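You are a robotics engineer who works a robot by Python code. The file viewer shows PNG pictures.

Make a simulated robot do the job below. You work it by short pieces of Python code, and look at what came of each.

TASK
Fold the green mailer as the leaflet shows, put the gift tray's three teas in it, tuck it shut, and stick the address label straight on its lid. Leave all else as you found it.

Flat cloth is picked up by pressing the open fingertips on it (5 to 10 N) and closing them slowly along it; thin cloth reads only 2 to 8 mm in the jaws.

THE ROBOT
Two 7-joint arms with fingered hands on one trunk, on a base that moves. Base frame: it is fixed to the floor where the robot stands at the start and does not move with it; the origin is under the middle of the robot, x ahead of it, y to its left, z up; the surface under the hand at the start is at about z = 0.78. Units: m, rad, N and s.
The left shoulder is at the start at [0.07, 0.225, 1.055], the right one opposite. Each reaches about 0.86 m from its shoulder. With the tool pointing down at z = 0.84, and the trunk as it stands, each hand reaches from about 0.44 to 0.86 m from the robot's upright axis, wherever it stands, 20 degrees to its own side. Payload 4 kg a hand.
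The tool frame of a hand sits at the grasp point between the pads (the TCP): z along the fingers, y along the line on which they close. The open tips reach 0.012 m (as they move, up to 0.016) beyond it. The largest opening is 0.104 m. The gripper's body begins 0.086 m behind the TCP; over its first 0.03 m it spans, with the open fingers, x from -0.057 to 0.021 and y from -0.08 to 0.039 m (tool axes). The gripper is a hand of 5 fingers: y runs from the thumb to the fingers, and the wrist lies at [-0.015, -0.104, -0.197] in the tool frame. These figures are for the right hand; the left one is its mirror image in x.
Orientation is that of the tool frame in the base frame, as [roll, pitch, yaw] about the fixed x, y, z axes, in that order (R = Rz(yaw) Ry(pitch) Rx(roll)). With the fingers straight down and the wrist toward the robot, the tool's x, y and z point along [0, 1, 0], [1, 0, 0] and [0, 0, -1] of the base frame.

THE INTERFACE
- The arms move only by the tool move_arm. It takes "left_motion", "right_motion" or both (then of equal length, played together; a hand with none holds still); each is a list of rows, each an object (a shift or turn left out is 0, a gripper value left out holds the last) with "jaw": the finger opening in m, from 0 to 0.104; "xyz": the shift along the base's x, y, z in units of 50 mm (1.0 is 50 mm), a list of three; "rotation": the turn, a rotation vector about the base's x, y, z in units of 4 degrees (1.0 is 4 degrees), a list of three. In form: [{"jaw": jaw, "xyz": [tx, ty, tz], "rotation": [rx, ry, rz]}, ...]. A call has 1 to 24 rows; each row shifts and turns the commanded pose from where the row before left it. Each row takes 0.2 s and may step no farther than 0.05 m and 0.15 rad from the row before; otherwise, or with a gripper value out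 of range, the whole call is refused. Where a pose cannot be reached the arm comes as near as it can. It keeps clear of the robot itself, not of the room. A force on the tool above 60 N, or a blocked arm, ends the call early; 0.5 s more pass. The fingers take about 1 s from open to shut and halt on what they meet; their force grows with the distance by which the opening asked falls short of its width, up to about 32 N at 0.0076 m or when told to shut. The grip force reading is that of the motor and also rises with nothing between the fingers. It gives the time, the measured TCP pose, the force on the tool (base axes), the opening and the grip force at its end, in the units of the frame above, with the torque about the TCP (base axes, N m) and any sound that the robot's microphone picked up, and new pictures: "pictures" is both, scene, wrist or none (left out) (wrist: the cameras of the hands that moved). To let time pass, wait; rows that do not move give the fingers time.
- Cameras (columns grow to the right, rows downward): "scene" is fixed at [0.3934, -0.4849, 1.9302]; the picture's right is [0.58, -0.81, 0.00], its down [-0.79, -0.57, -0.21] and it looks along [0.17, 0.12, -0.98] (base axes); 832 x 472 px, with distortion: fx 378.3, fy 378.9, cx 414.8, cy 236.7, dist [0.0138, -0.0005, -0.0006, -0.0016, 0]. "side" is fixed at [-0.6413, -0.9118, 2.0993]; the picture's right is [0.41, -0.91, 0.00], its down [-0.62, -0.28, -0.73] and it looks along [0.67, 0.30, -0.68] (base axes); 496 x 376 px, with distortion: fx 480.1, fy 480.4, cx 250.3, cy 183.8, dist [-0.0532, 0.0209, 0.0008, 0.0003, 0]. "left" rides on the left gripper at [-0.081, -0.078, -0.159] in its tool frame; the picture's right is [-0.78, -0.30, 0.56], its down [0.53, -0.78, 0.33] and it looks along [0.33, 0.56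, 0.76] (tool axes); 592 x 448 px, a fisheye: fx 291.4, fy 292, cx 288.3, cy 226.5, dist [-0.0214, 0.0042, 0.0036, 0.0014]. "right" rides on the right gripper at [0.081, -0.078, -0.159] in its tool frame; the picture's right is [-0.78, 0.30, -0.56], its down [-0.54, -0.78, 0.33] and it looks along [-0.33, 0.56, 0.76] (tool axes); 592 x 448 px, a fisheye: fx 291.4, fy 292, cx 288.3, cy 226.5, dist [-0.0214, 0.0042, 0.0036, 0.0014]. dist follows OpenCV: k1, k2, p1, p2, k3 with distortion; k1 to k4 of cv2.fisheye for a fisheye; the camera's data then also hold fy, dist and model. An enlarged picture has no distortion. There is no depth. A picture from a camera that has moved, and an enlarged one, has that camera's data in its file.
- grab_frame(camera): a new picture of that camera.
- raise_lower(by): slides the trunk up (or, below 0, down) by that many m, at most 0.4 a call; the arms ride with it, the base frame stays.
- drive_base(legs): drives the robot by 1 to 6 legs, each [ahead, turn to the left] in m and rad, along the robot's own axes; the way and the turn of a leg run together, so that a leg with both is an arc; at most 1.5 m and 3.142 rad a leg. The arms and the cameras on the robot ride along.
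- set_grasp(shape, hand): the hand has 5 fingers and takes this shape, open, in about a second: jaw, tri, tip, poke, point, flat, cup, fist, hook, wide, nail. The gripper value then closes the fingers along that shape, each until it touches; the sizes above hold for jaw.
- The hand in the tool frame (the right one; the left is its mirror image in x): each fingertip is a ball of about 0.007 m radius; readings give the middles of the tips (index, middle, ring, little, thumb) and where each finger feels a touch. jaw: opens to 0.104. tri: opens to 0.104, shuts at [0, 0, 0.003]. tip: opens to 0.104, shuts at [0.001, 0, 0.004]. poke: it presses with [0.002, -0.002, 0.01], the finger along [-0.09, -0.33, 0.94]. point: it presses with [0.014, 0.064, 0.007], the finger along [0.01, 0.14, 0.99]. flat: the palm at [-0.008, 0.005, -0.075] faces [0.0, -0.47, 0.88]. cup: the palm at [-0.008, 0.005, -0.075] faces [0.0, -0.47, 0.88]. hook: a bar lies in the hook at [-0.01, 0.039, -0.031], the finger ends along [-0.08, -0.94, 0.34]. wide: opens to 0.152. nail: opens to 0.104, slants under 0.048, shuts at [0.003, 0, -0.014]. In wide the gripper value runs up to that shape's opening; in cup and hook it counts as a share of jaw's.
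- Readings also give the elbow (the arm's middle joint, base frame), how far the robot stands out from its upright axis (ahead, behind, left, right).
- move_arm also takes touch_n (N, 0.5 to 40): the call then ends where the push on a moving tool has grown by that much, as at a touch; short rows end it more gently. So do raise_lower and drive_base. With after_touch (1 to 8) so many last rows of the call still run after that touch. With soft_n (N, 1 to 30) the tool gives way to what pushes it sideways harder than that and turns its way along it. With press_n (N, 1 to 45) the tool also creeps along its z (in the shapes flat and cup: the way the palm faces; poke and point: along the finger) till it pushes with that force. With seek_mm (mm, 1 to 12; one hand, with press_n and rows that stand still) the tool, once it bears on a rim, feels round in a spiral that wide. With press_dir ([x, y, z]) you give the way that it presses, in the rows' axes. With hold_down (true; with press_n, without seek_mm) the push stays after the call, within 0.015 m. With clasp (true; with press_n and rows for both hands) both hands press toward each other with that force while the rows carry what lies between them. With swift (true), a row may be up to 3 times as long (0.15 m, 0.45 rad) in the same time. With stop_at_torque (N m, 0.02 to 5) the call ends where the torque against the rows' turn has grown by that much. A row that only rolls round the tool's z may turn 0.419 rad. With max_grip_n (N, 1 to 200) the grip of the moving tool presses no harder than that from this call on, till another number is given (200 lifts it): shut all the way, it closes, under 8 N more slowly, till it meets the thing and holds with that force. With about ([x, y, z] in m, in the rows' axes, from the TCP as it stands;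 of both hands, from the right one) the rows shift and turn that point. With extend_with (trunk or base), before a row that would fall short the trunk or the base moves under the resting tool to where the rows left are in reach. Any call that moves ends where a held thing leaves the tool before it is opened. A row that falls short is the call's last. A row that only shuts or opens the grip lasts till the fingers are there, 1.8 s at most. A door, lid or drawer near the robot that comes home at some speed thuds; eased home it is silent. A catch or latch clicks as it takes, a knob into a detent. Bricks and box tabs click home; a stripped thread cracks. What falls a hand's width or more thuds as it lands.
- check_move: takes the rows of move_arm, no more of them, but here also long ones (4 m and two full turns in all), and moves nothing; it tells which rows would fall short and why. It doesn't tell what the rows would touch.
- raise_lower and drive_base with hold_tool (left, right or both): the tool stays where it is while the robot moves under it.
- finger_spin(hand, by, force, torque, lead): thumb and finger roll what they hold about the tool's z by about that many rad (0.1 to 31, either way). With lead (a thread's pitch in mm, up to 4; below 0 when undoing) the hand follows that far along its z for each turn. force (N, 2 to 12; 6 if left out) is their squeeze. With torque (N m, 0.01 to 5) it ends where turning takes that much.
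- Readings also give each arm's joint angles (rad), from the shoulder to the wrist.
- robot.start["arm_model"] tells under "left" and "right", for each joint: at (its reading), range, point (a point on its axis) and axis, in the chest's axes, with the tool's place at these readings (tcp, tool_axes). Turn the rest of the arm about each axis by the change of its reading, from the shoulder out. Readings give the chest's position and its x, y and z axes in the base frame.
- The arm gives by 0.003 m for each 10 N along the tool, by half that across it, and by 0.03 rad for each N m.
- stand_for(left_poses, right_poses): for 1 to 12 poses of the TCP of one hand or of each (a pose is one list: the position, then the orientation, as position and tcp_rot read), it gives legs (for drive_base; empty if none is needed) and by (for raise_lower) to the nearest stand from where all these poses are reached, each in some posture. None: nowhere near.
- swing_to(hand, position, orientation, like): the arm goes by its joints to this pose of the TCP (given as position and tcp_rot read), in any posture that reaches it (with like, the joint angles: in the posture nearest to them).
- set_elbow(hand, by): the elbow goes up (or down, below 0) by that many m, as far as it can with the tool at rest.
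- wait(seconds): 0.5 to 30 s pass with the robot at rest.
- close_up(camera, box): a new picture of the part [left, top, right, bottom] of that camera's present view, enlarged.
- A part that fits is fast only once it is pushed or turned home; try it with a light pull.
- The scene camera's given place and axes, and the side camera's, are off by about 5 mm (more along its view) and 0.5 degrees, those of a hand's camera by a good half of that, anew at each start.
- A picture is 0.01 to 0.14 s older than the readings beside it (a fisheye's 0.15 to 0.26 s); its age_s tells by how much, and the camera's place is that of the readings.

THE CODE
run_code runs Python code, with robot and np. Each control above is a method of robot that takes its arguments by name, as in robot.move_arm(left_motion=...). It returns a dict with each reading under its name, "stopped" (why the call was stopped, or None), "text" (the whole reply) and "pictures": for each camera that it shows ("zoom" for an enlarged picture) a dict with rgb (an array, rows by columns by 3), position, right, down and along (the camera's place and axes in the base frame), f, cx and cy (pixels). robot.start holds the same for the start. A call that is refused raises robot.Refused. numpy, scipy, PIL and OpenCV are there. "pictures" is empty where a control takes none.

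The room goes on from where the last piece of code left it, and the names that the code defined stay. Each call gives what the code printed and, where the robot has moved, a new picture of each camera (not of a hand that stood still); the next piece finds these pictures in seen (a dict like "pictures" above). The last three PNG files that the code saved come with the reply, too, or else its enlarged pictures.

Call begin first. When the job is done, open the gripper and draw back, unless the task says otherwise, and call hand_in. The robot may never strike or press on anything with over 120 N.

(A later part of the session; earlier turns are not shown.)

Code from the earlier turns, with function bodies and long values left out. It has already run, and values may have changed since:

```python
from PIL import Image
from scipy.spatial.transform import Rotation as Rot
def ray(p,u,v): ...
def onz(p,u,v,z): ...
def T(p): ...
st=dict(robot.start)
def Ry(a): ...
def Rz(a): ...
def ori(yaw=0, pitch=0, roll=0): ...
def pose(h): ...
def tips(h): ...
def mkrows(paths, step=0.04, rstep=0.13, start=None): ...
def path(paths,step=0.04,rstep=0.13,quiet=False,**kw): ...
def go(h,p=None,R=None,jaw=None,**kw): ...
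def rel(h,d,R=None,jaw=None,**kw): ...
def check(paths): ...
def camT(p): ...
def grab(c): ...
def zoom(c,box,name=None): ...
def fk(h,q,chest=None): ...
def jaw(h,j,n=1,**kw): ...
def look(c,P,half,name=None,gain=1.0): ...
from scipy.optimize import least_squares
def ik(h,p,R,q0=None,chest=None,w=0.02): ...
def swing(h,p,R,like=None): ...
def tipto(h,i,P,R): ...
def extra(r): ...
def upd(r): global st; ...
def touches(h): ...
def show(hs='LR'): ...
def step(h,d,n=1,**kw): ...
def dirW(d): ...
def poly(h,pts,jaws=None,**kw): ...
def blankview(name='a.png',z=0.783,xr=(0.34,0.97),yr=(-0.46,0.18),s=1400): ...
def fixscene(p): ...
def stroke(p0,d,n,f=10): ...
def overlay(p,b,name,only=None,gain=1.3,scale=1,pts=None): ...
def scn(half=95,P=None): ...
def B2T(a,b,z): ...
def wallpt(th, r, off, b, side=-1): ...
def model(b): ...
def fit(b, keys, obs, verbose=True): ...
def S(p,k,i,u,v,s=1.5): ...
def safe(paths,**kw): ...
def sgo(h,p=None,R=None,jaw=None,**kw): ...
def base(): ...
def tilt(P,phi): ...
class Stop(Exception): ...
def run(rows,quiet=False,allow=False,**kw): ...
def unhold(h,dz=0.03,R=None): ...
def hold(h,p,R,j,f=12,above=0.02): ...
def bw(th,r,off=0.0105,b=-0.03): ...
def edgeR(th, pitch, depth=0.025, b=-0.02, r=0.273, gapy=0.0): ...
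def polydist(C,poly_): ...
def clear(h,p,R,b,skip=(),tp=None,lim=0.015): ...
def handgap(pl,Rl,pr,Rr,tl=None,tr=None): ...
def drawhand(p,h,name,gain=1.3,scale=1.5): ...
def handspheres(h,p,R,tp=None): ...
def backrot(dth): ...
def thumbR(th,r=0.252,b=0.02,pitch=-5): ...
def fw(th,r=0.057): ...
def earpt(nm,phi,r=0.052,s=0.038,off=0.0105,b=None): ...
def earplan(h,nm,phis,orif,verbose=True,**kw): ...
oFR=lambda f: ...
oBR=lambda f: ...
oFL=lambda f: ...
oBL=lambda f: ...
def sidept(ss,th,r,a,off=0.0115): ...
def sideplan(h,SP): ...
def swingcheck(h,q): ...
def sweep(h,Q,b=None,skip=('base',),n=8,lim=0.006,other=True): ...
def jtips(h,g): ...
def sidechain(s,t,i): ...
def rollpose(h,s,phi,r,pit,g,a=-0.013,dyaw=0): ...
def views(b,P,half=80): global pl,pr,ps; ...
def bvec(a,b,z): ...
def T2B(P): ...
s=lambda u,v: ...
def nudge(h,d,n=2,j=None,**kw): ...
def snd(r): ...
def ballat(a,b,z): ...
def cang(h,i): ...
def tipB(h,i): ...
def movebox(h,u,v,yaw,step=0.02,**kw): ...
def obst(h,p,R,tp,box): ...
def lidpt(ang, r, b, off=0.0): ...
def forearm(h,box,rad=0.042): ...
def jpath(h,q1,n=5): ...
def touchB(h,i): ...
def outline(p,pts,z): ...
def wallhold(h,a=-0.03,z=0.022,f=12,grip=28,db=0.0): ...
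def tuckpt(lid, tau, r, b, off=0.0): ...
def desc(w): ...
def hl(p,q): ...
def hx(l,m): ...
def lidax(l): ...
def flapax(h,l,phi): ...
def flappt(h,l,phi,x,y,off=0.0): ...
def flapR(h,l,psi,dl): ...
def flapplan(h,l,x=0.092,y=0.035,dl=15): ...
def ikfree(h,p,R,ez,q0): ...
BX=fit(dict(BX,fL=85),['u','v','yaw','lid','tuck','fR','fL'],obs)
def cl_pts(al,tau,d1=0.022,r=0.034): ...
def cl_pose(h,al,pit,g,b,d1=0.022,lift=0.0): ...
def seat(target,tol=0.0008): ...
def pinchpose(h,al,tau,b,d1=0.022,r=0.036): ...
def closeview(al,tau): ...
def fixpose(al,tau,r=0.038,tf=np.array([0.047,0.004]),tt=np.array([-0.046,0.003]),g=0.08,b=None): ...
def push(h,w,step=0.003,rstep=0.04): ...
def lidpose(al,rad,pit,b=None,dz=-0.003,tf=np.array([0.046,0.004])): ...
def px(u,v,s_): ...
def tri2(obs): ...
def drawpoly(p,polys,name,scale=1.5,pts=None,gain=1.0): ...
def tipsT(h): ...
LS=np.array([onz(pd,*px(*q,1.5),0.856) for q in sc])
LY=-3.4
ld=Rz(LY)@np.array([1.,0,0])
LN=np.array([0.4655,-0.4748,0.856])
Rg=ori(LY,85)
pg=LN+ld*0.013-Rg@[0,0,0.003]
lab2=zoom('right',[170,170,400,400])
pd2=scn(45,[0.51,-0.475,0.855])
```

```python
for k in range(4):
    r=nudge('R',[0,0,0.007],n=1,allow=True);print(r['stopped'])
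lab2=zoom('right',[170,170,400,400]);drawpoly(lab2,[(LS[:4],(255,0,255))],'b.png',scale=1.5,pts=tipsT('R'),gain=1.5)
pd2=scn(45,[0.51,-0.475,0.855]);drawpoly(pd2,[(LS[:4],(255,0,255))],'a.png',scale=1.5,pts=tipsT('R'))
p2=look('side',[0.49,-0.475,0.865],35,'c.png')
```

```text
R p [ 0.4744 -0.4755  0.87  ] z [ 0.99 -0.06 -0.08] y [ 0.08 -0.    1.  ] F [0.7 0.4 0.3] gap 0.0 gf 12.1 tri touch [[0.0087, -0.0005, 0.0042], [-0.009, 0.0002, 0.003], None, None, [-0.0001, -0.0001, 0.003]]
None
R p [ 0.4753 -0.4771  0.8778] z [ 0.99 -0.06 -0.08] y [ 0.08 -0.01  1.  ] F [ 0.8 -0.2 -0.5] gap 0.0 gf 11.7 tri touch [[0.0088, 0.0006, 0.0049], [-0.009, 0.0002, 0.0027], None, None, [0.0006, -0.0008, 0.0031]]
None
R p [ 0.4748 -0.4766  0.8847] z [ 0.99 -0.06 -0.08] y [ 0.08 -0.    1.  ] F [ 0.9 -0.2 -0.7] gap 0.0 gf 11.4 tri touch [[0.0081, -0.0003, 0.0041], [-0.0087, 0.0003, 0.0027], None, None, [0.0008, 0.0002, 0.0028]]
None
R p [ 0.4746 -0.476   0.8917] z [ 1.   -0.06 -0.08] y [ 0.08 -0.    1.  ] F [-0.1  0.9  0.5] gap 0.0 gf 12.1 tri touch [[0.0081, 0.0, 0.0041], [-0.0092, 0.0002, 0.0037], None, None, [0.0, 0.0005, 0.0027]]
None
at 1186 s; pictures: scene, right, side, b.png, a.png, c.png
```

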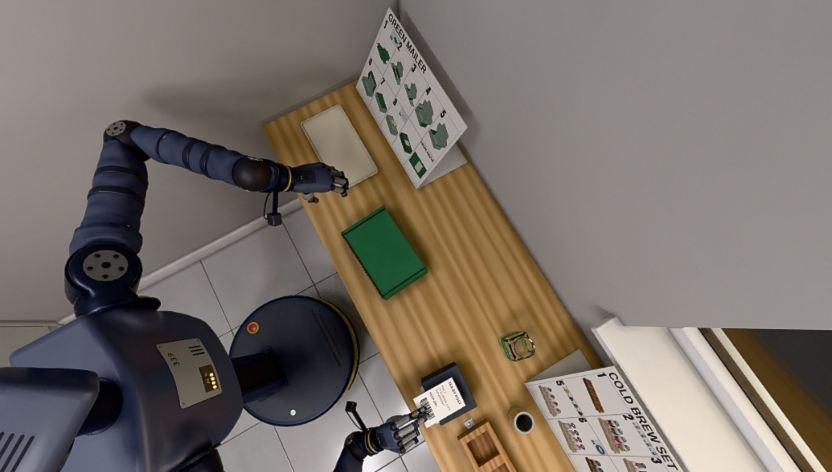

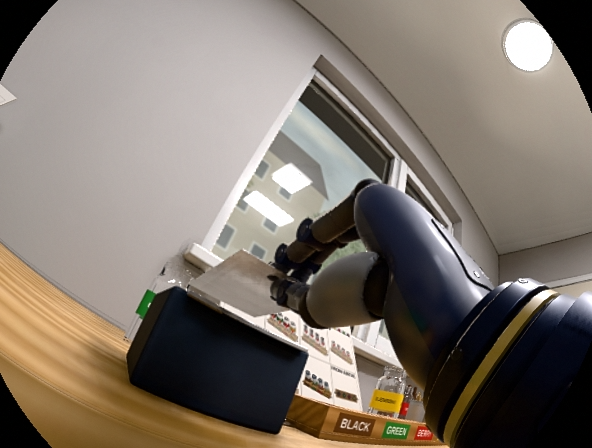

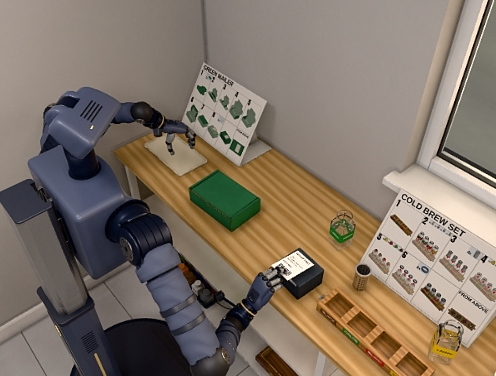

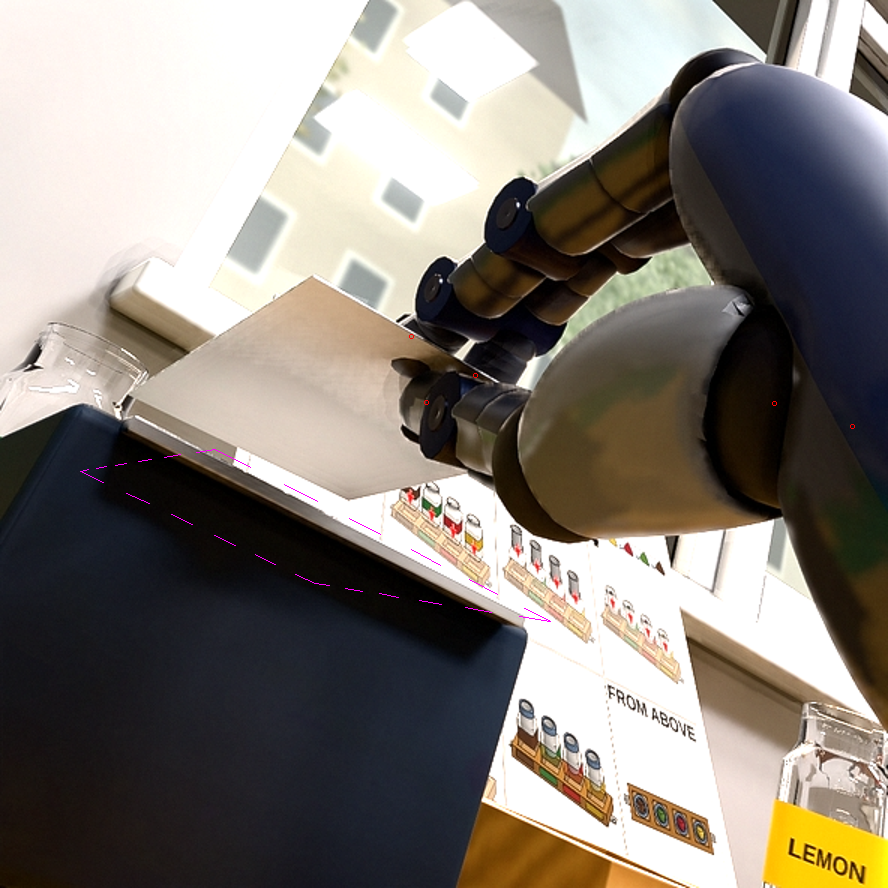

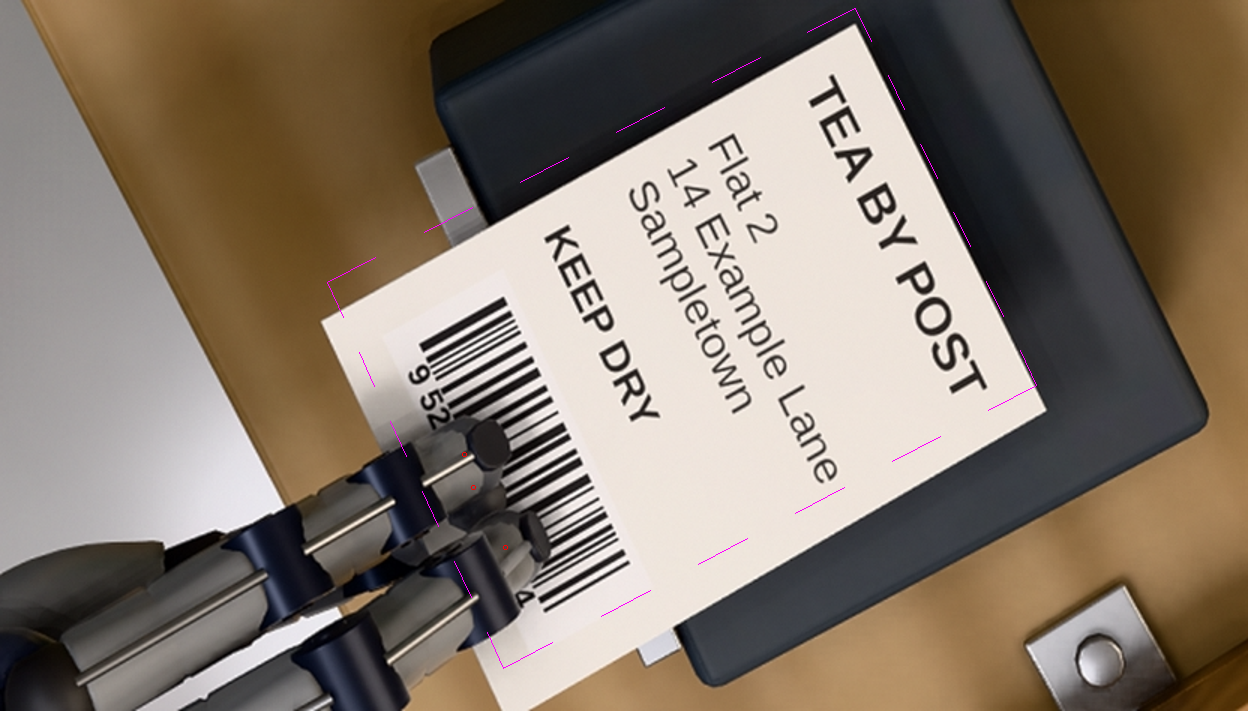

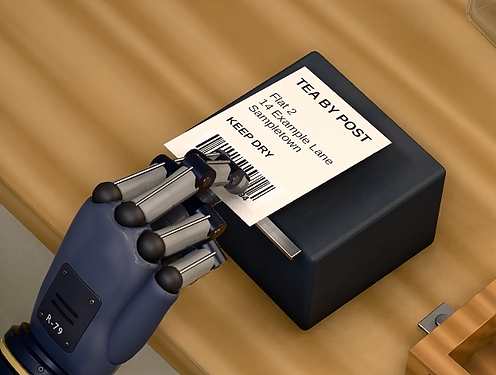

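```python
yw=BX['yaw']
Q=[(np.array([0.478,-0.476,0.925]),Rg),(np.array([0.51,-0.28,0.935]),ori(0,82)),(B2T(-0.046,-0.019,0.935),ori(yw,80))]
check({'R':Q+[(B2T(-0.046,-0.019,0.885),ori(yw,74))]});print(sweep('R',Q))
for w in Q:
    safe({'R':[w]},step=0.02,quiet=True);print(st['right_joint angles'],np.round(T(st['right_elbow']),3))
show('R')
ps=scn(80,[BX['u']+0.0,BX['v'],0.85]);overlay(ps,BX,'a.png',scale=1.5,only=['F','B','sL','sR','lid'])
pr=zoom('right',[150,190,380,420]);overlay(pr,BX,'b.png',scale=2,only=['F','B','sL','sR','lid'])
pl=zoom('left',[330,60,580,310]);overlay(pl,BX,'c.png',scale=2,only=['F','B','sL','sR','lid'])
```

```text
CHECK every row is in reach
right fingertips at the last pose, as now bent (base frame): [[0.467, -0.29, 0.889], [0.46, -0.305, 0.889], [0.391, -0.296, 0.898], [0.382, -0.306, 0.9], [0.46, -0.296, 0.879]]
{}
[-0.192, 1.011, -0.782, 1.792, -1.854, -1.417, 2.494] [ 0.088 -0.639  1.036]
[0.0, 0.586, -0.913, 1.852, -1.899, -1.148, 2.08] [ 0.123 -0.535  0.938]
[0.182, 0.084, -1.066, 1.51, -1.946, -1.079, 1.908] [ 0.175 -0.375  0.899]
R p [ 0.5393 -0.0744  0.9337] z [ 0.98  0.08 -0.17] y [0.17 0.02 0.99] F [-0.2 -0.6 -0.2] gap 0.0 gf 11.8 tri touch [[0.0084, -0.0005, 0.0038], [-0.0098, 0.0013, 0.003], None, None, [0.0005, 0.0004, 0.0027]]
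at 1192 s; pictures: scene, right, side, a.png, b.png, c.png
```

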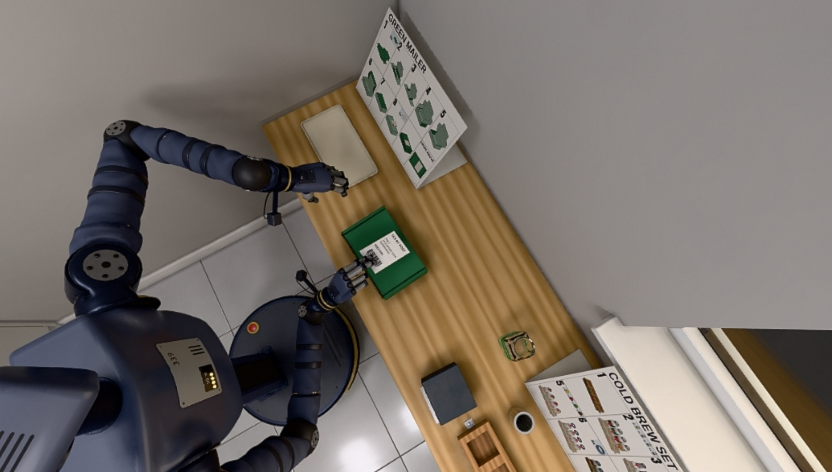

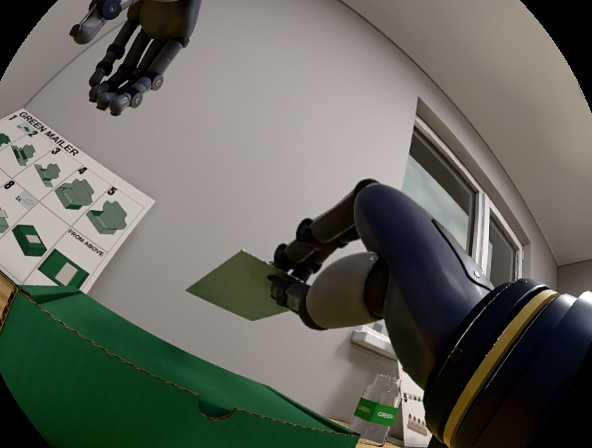

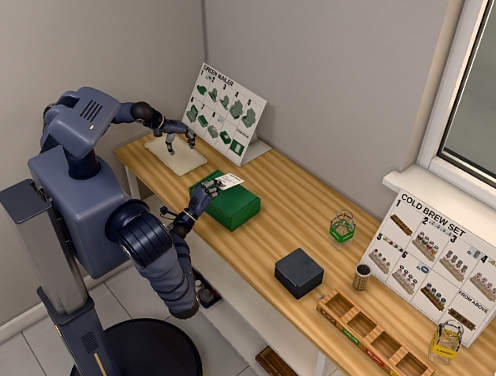

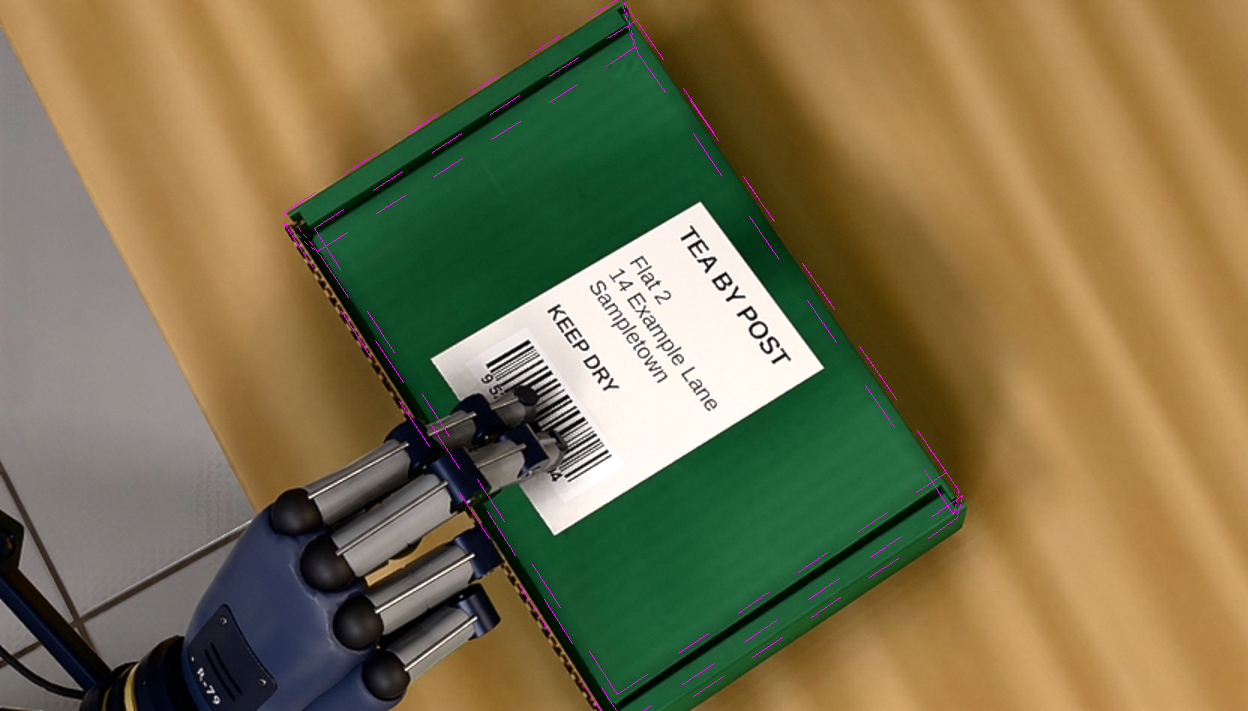

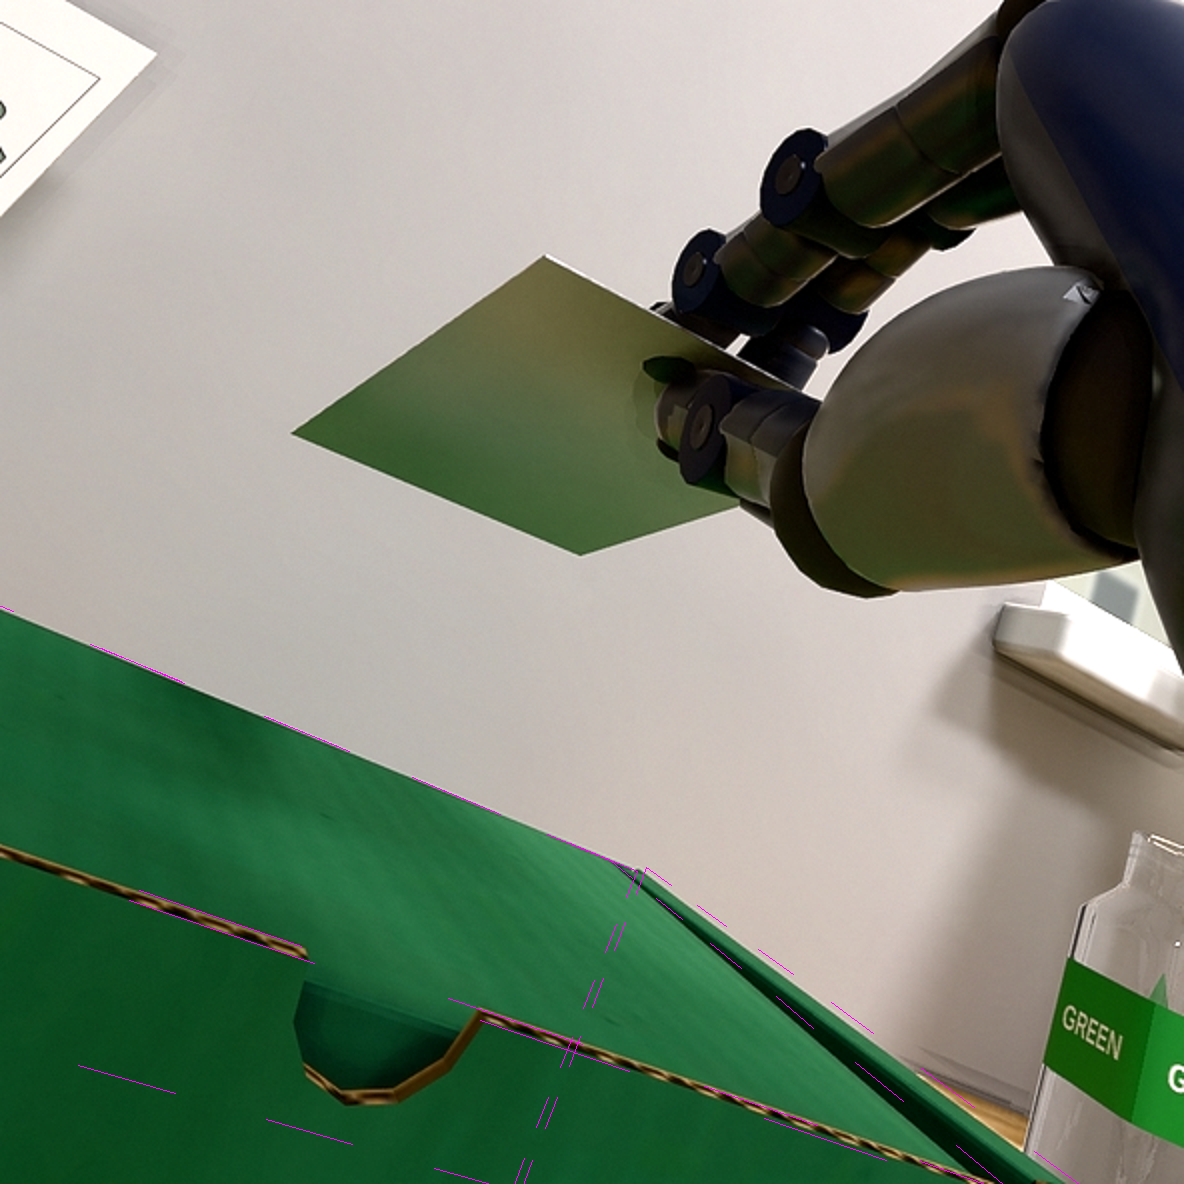

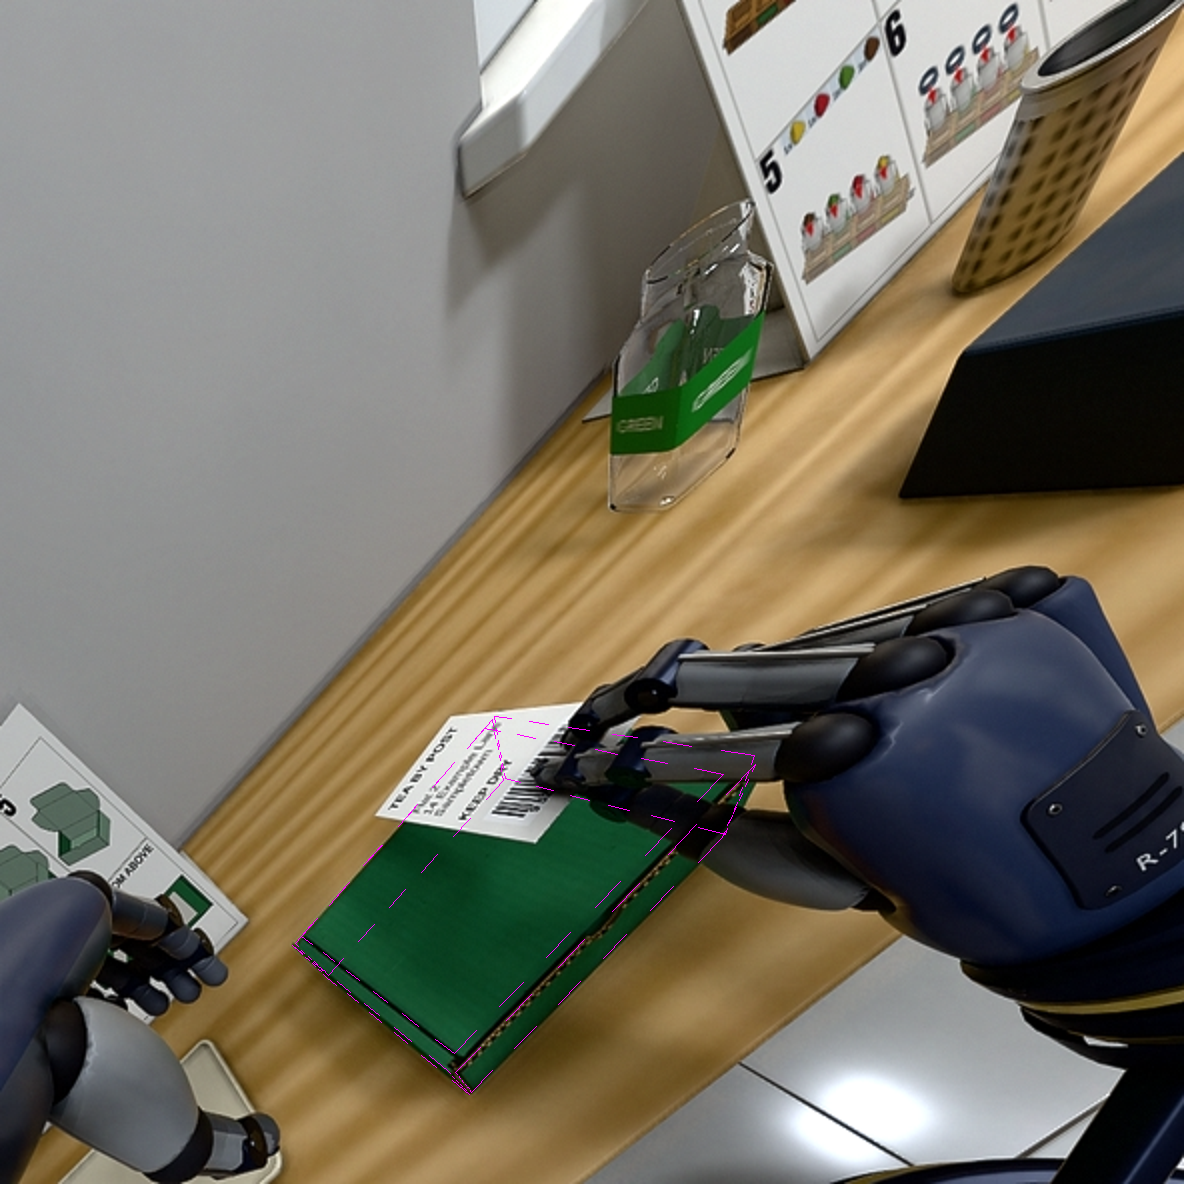

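```python
scp=[(700,202),(824,368),(554,535),(430,358)]
rp={0:(291,433),1:(581,555),3:(545,255)};lp={0:(375,815),1:(450,716),3:(535,843)}
for i in (0,1,3):
    print(i,[ (np.round(T2B(X),4),e) for X,e in (tri2([(ps,px(*scp[i],1.5)),(pr,px(*rp[i],2))]),tri2([(ps,px(*scp[i],1.5)),(pl,px(*lp[i],2))]))])
# lid corners in the scene picture
pw_=scn(95,[BX['u']+0.0,BX['v'],0.8]);Image.fromarray(np.clip(pw_['rgb']*1.6,0,255).astype(np.uint8)).resize((1664,948),Image.BICUBIC).save('a.png')
```

```text
0 [(array([0.0517, 0.0202, 0.1208]), [0.7, 0.7]), (array([0.0505, 0.0176, 0.1258]), [1.0, 1.0])]
1 [(array([ 0.0546, -0.0551,  0.1262]), [1.0, 1.0]), (array([ 0.0529, -0.0575,  0.1314]), [1.1, 1.1])]
3 [(array([-0.0577,  0.0188,  0.1507]), [0.2, 0.2]), (array([-0.0589,  0.0167,  0.1553]), [1.5, 1.5])]
at 1192 s; pictures: a.png
```

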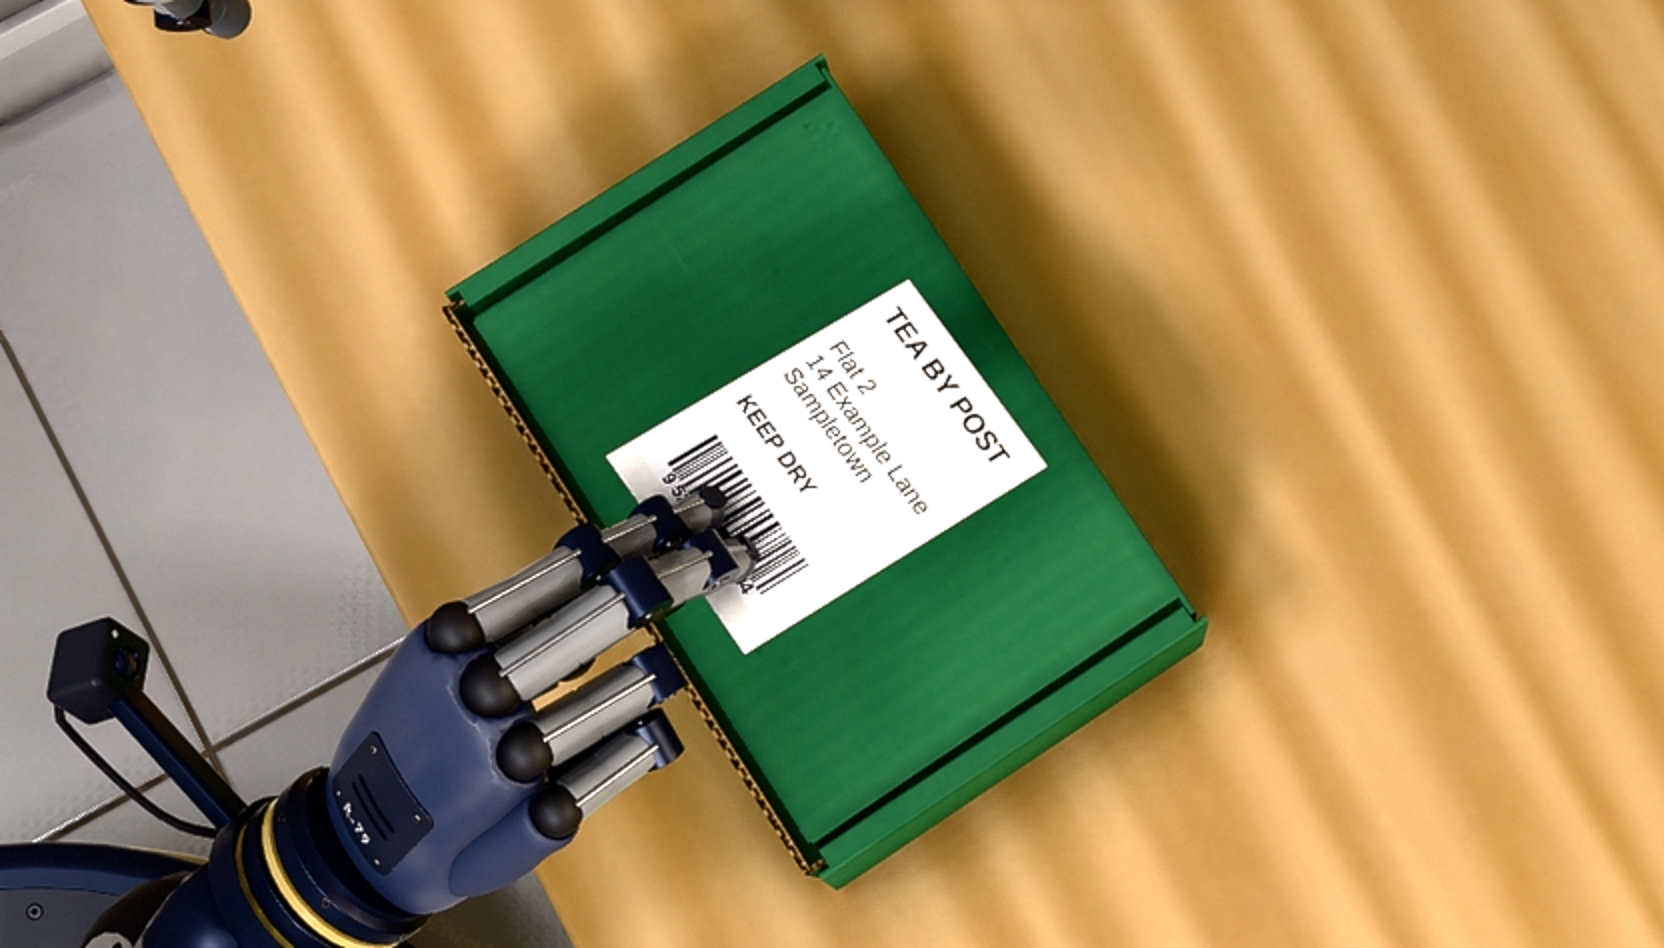

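```python
LW,LL=0.076,0.1137
Lloc=np.array([[LL/2,LW/2,0],[LL/2,-LW/2,0],[-LL/2,-LW/2,0],[-LL/2,LW/2,0]])
ZL=0.783+0.0665
def lidframe(p,pts,s_):
    P=np.array([onz(p,*px(*q,s_),ZL) for q in pts])   # BL,BR,FR,FL
    a1=(P[0]+P[1]-P[2]-P[3])/2;b1=(P[0]+P[3]-P[1]-P[2])/2
    y1=np.degrees(np.arctan2(a1[1],a1[0]));y2=np.degrees(np.arctan2(b1[1],b1[0]))-90
    return P.mean(0),y1,y2,np.linalg.norm(a1),np.linalg.norm(b1)
LF=lidframe(pw_,[(829,84),(1177,597),(812,843),(472,319)],2);print(LF,T2B(LF[0]))
def fitlabel(obs,x0):
    def res(x):
        Rr=Rot.from_euler('xyz',x[3:],degrees=True).as_matrix();C=x[:3]+Lloc@Rr.T;r=[]
        for p,i,uv,w in obs:
            d=ray(p,*uv);e=C[i]-p['position'];r+=list((e-(e@d)*d)*1000*w)
        return r
    s_=least_squares(res,x0);return s_.x,np.round(np.linalg.norm(s_.fun.reshape(-1,3),axis=1),1)
obs=[(ps,i,px(*scp[i],1.5),1) for i in range(4)]+[(pr,i,px(*rp[i],2),0.5) for i in rp]
xl,e=fitlabel(obs,np.r_[B2T(0,-0.019,0.92),0,15,yw]);print(np.round(xl,4),e)
pR,RR=pose('R');Rl=Rot.from_euler('xyz',xl[3:],degrees=True).as_matrix()
Lt=(RR.T@(xl[:3]-pR),RR.T@Rl);print(Lt)
def labelpose(tilt,h,da=0,db=0,dyaw=0,droll=0):
    ly=(LF[1]*0.4+LF[2]*0.6)+dyaw;Rb=Rz(ly)
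    Rl=Rb@Rot.from_euler('y',tilt,degrees=True).as_matrix()@Rot.from_euler('x',droll,degrees=True).as_matrix()
    far=LF[0]+Rb@np.array([LL/2-0.002+da,-0.019+db,h])
    c=far-Rl@np.array([LL/2,0,0]);R=Rl@Lt[1].T
    return c-R@Lt[0],R
for tilt in (17,20,23):
    w=labelpose(tilt,0);print(tilt,np.round(T2B(w[0]),4),np.round(w[1][:,2],2),clear('R',w[0],w[1],BX,lim=0.02))
```

```text
(array([ 0.58542498, -0.05230334,  0.8495    ]), np.float64(4.920025899882676), np.float64(4.395604505068391), np.float64(0.1428609065167776), np.float64(0.20951193992701347)) [-0.00049628 -0.00182335  0.0665    ]
[ 0.5855 -0.0691  0.9215 -4.5679 15.4811  5.2922] [0.5 0.3 0.1 0.1 0.5 0.8 0.2]
(array([ 0.00164427, -0.00410408,  0.0479469 ]), array([[ 0.01316558,  0.99669465,  0.08016512],
       [-0.09880713, -0.07848291,  0.99200685],
       [ 0.99501951, -0.02098123,  0.09744726]]))
17 [-0.0462 -0.0218  0.0965] [ 0.98  0.06 -0.2 ] [('F', 'thumb', 4), ('lid', 'thumb', 6), ('tuck', 'thumb', 6)]
20 [-0.0445 -0.0218  0.1017] [ 0.97  0.06 -0.25] [('F', 'thumb', 10), ('lid', 'thumb', 12), ('tuck', 'thumb', 12)]
23 [-0.0426 -0.0218  0.1068] [ 0.95  0.06 -0.3 ] [('F', 'thumb', 17), ('lid', 'thumb', 18), ('tuck', 'thumb', 18)]
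at 1192 s; pictures: none, as the robot has not moved
```

```python
w=labelpose(18,0.012);print(sweep('R',[w],lim=0.012))
safe({'R':[labelpose(17,0.035)]},step=0.01,rstep=0.04,quiet=True)
safe({'R':[w]},step=0.006,rstep=0.04);print(st['right_joint angles'])
def labpred():
    p,R=pose('R');return p+R@Lt[0]+Lloc@(R@Lt[1]).T
ps=scn(80,[BX['u']+0.0,BX['v'],0.85]);drawpoly(ps,[(labpred(),(255,0,255))],'a.png',scale=2)
pr=zoom('right',[150,190,380,420]);drawpoly(pr,[(labpred(),(255,0,255))],'b.png',scale=2)
```

```text
{}
R p [ 0.5424 -0.075   0.8938] z [ 0.97  0.07 -0.22] y [ 0.22 -0.06  0.97] F [ 0.3 -0.4  0.1] gap 0.0 gf 11.9 tri touch [[0.0073, -0.0001, 0.0028], [-0.0111, 0.0011, 0.0034], None, None, [-0.0003, -0.0004, 0.0033]]
[0.18, 0.033, -1.07, 1.367, -1.941, -1.162, 2.033]
at 1195 s; pictures: scene, right, side, a.png, b.png
```

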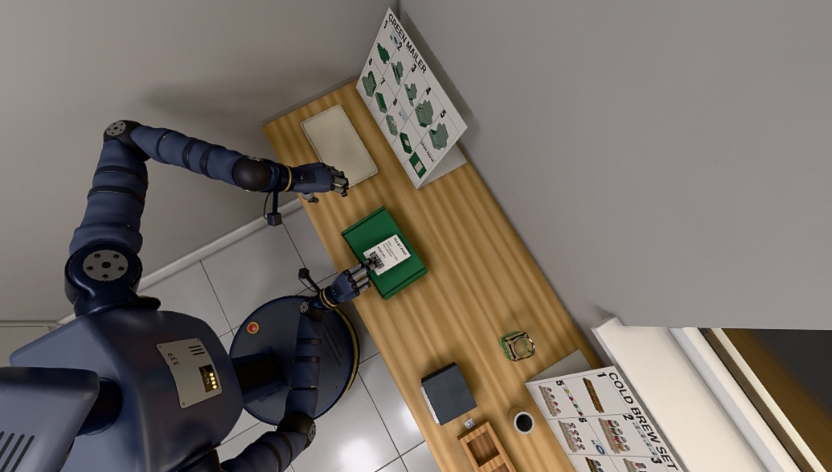

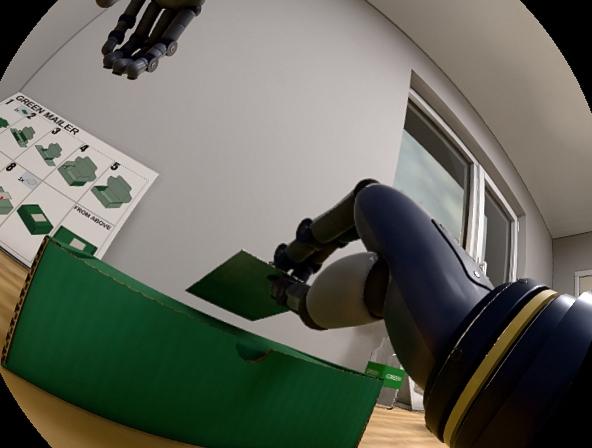

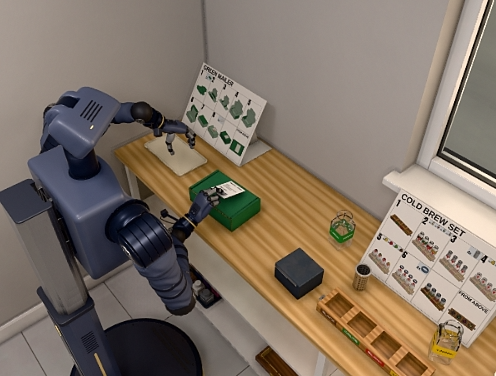

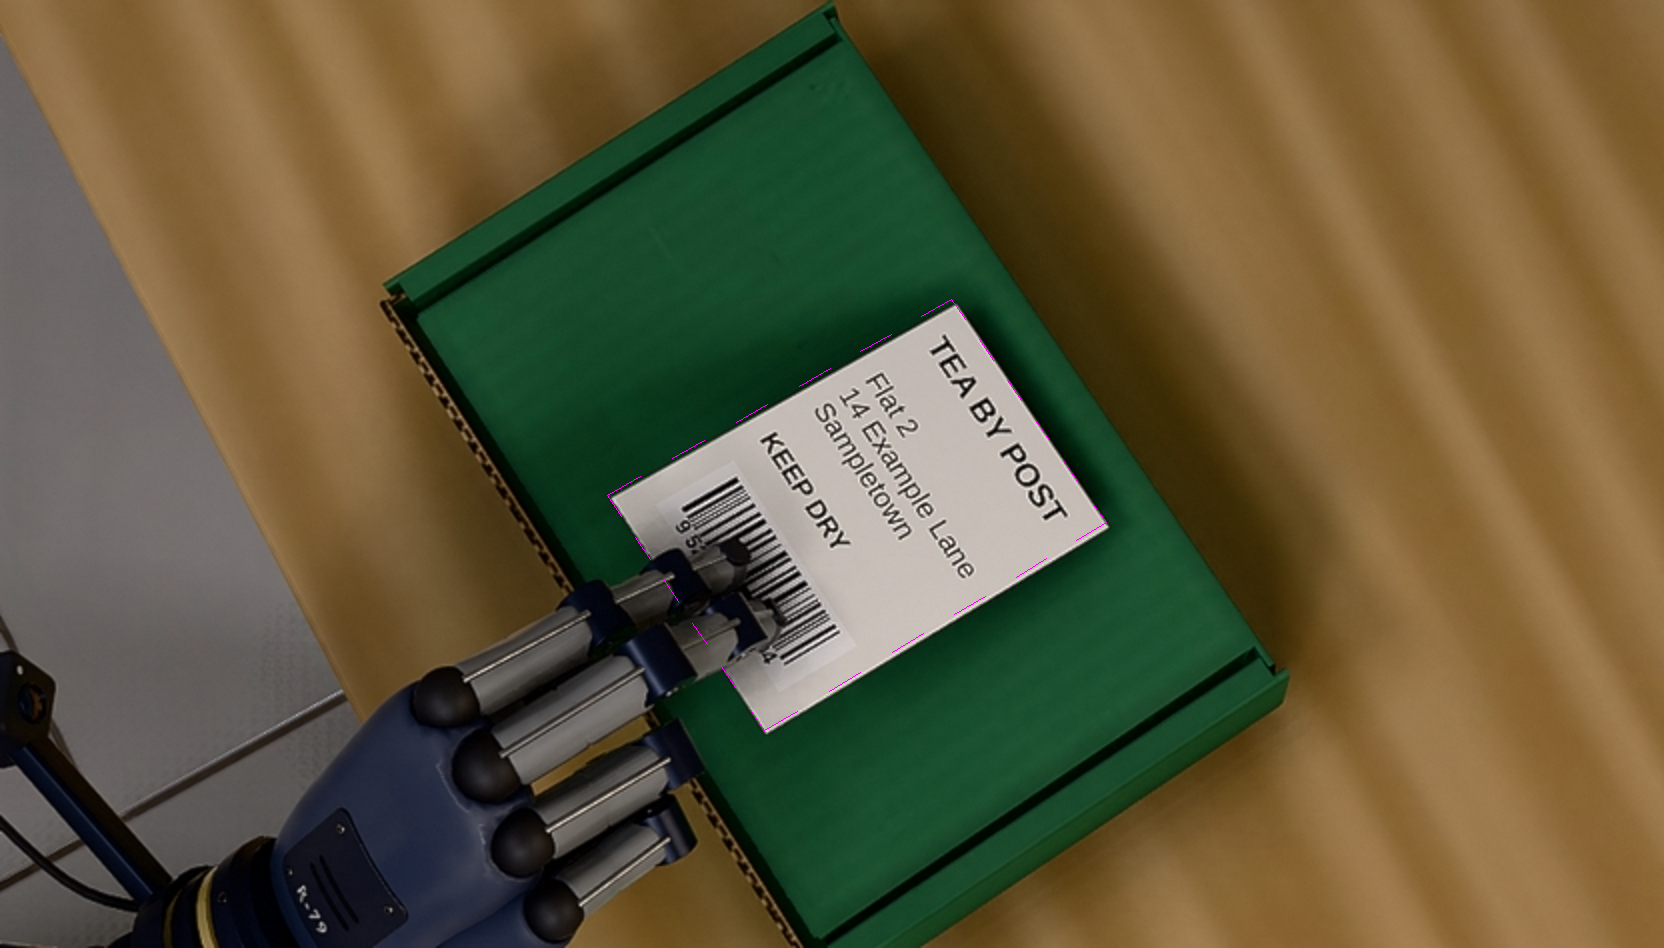

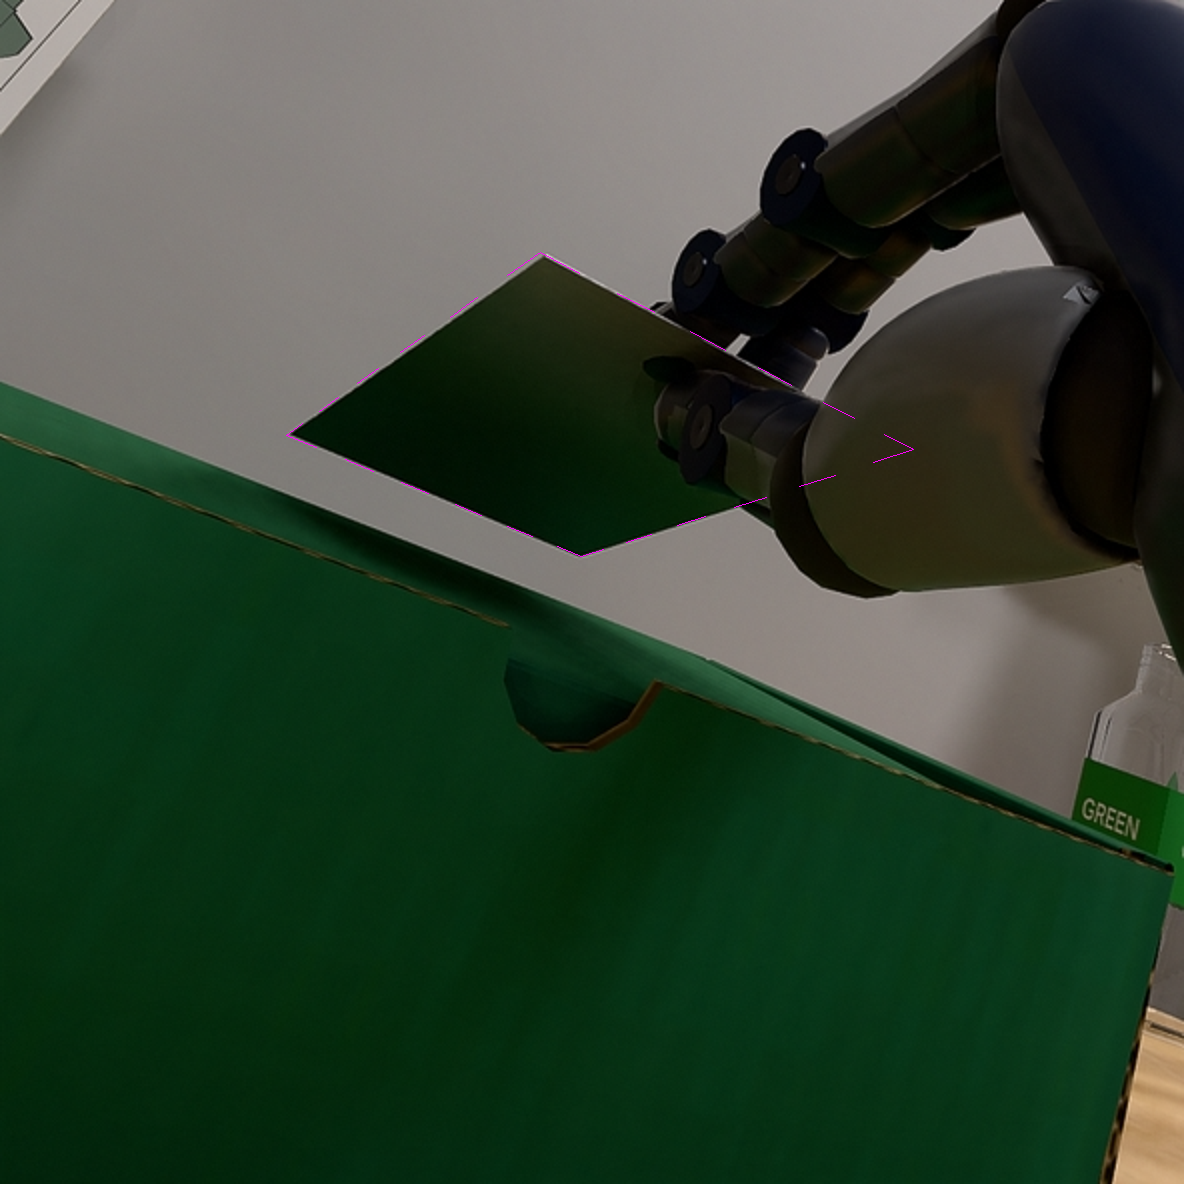

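```python
LF2=lidframe(ps,[(838,39),(1254,646),(818,940),(416,316)],2);print(LF2)
obs=[(ps,i,px(*q,2),1) for i,q in enumerate([(956,305),(1109,526),(767,734),(611,497)])]+[(pr,i,px(*rp[i],2),0.5) for i in rp]
xl,e=fitlabel(obs,xl);print(np.round(xl,4),e)
C=xl[:3]+Lloc@Rot.from_euler('xyz',xl[3:],degrees=True).as_matrix().T
print(np.round((C-LF2[0])@Rz(4.6),4))
r=upd(robot.set_grasp(shape='poke',hand='left'));r=upd(robot.wait(seconds=1));print(st['left_fingertips'])
tipL=np.array(st['left_fingertips'][0])
RL=ori(-70+yw,20)
def lpose(a,b,h,R=None):
    R=RL if R is None else R
    return (B2T(a,b,ZL+0.007+h)-R@tipL,R)
Q=[(np.array([0.60,0.06,0.97]),ori(-50,15)),lpose(0.040,-0.020,0.05)]
print(sweep('L',Q),handgap(*lpose(0.040,-0.020,0.0),*pose('R')));check({'L':Q+[lpose(0.04,-0.02,0)]});
```

```text
(array([ 0.58523388, -0.05251235,  0.8495    ]), np.float64(4.884919084405556), np.float64(4.442184715330157), np.float64(0.14287364164792585), np.float64(0.209490248777811))
[ 0.5885 -0.0711  0.8798  0.0371 18.0508  4.8888] [0.6 0.1 0.2 0.2 0.4 0.7 0.1]
[[ 0.0556  0.0195  0.0128]
 [ 0.056  -0.0565  0.0127]
 [-0.0521 -0.057   0.0479]
 [-0.0525  0.019   0.048 ]]
[[-0.0016, -0.0014, 0.0031], [0.0089, -0.0036, -0.0477], [0.0252, -0.0077, -0.0553], [0.0376, -0.009, -0.062], [-0.0059, -0.0019, -0.0413]]
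{} ('tip4', 'tip0', 55)
CHECK every row is in reach
left fingertips at the last pose, as now bent (base frame): [[0.541, -0.326, 0.859], [0.552, -0.307, 0.905], [0.568, -0.301, 0.911], [0.581, -0.297, 0.917], [0.537, -0.309, 0.899]]
at 1197 s; pictures: scene, left, side
```

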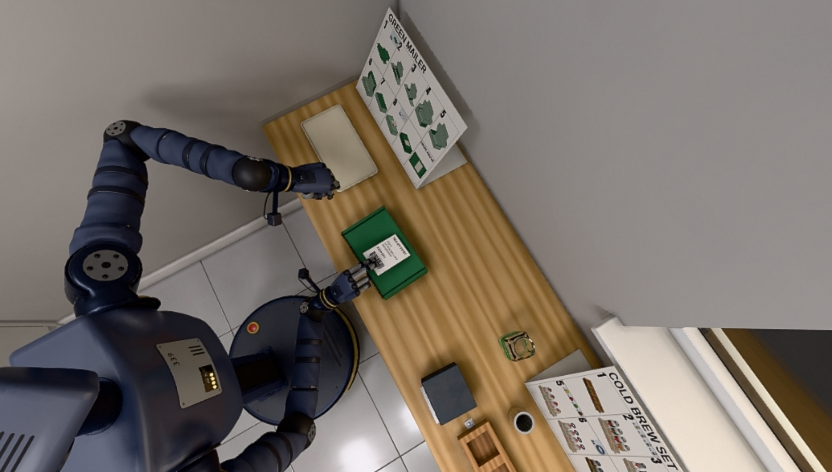

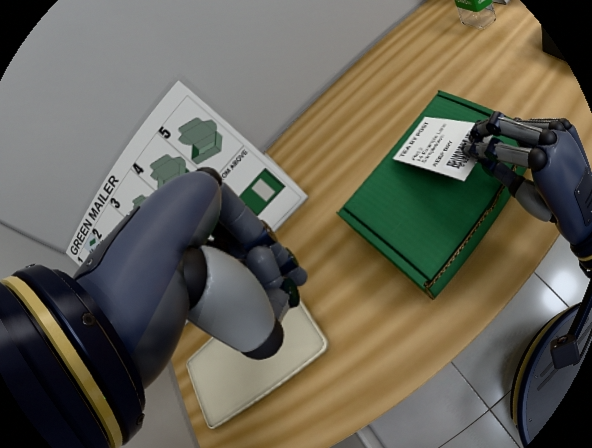

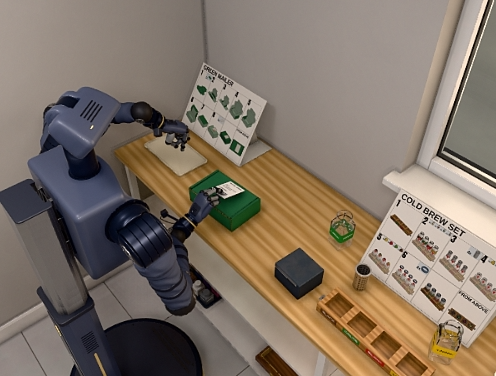

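```python
safe({'L':Q},step=0.025);print(st['left_joint angles'],np.round(T(st['left_elbow']),3),tipB('L',0))
for dz in (0.005,0.004):
    nudge('R',[0,0,-dz],n=2);print(np.round(T2B(labpred()[0]),4),np.round(T2B(labpred()[1]),4))
ps=scn(80,[BX['u']+0.0,BX['v'],0.85]);drawpoly(ps,[(labpred(),(255,0,255))],'a.png',scale=2)
pr=zoom('right',[150,190,380,420]);drawpoly(pr,[(labpred(),(255,0,255))],'b.png',scale=2,gain=1.5)
pl=grab('left');drawpoly(pl,[(labpred(),(255,0,255))],'c.png',scale=2)
```

```text
L p [ 0.6282 -0.067   0.9108] z [ 0.14 -0.31 -0.94] y [ 0.38 -0.86  0.34] F [-0.4 -0.5  0.3] gap 0.0 gf 0.0 poke touch None
[0.88, 0.618, -0.986, 1.471, 1.604, -0.796, -0.728] [0.316 0.266 1.051] [ 0.03935098 -0.02017502  0.12440665]
R p [ 0.5423 -0.0755  0.8875] z [ 0.97  0.06 -0.22] y [ 0.22 -0.06  0.97] F [-1.9  0.8  0.7] gap 0.0 gf 12.0 tri touch [[0.0087, -0.0016, 0.0043], [-0.0091, 0.0014, 0.0028], None, None, [0.001, -0.0016, 0.0034]]
[0.0544 0.0182 0.0726] [ 0.0549 -0.0578  0.0723]
R p [ 0.5425 -0.0751  0.8841] z [ 0.97  0.07 -0.22] y [ 0.22 -0.06  0.97] F [-0.  -0.7 -0.5] gap 0.0 gf 12.0 tri touch [[0.0094, -0.0005, 0.0044], [-0.0088, 0.001, 0.0031], None, None, [0.001, -0.0012, 0.0029]]
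[0.0545 0.0188 0.0692] [ 0.0551 -0.0572  0.0689]
at 1202 s; pictures: scene, right, left, side, a.png, b.png, c.png
```

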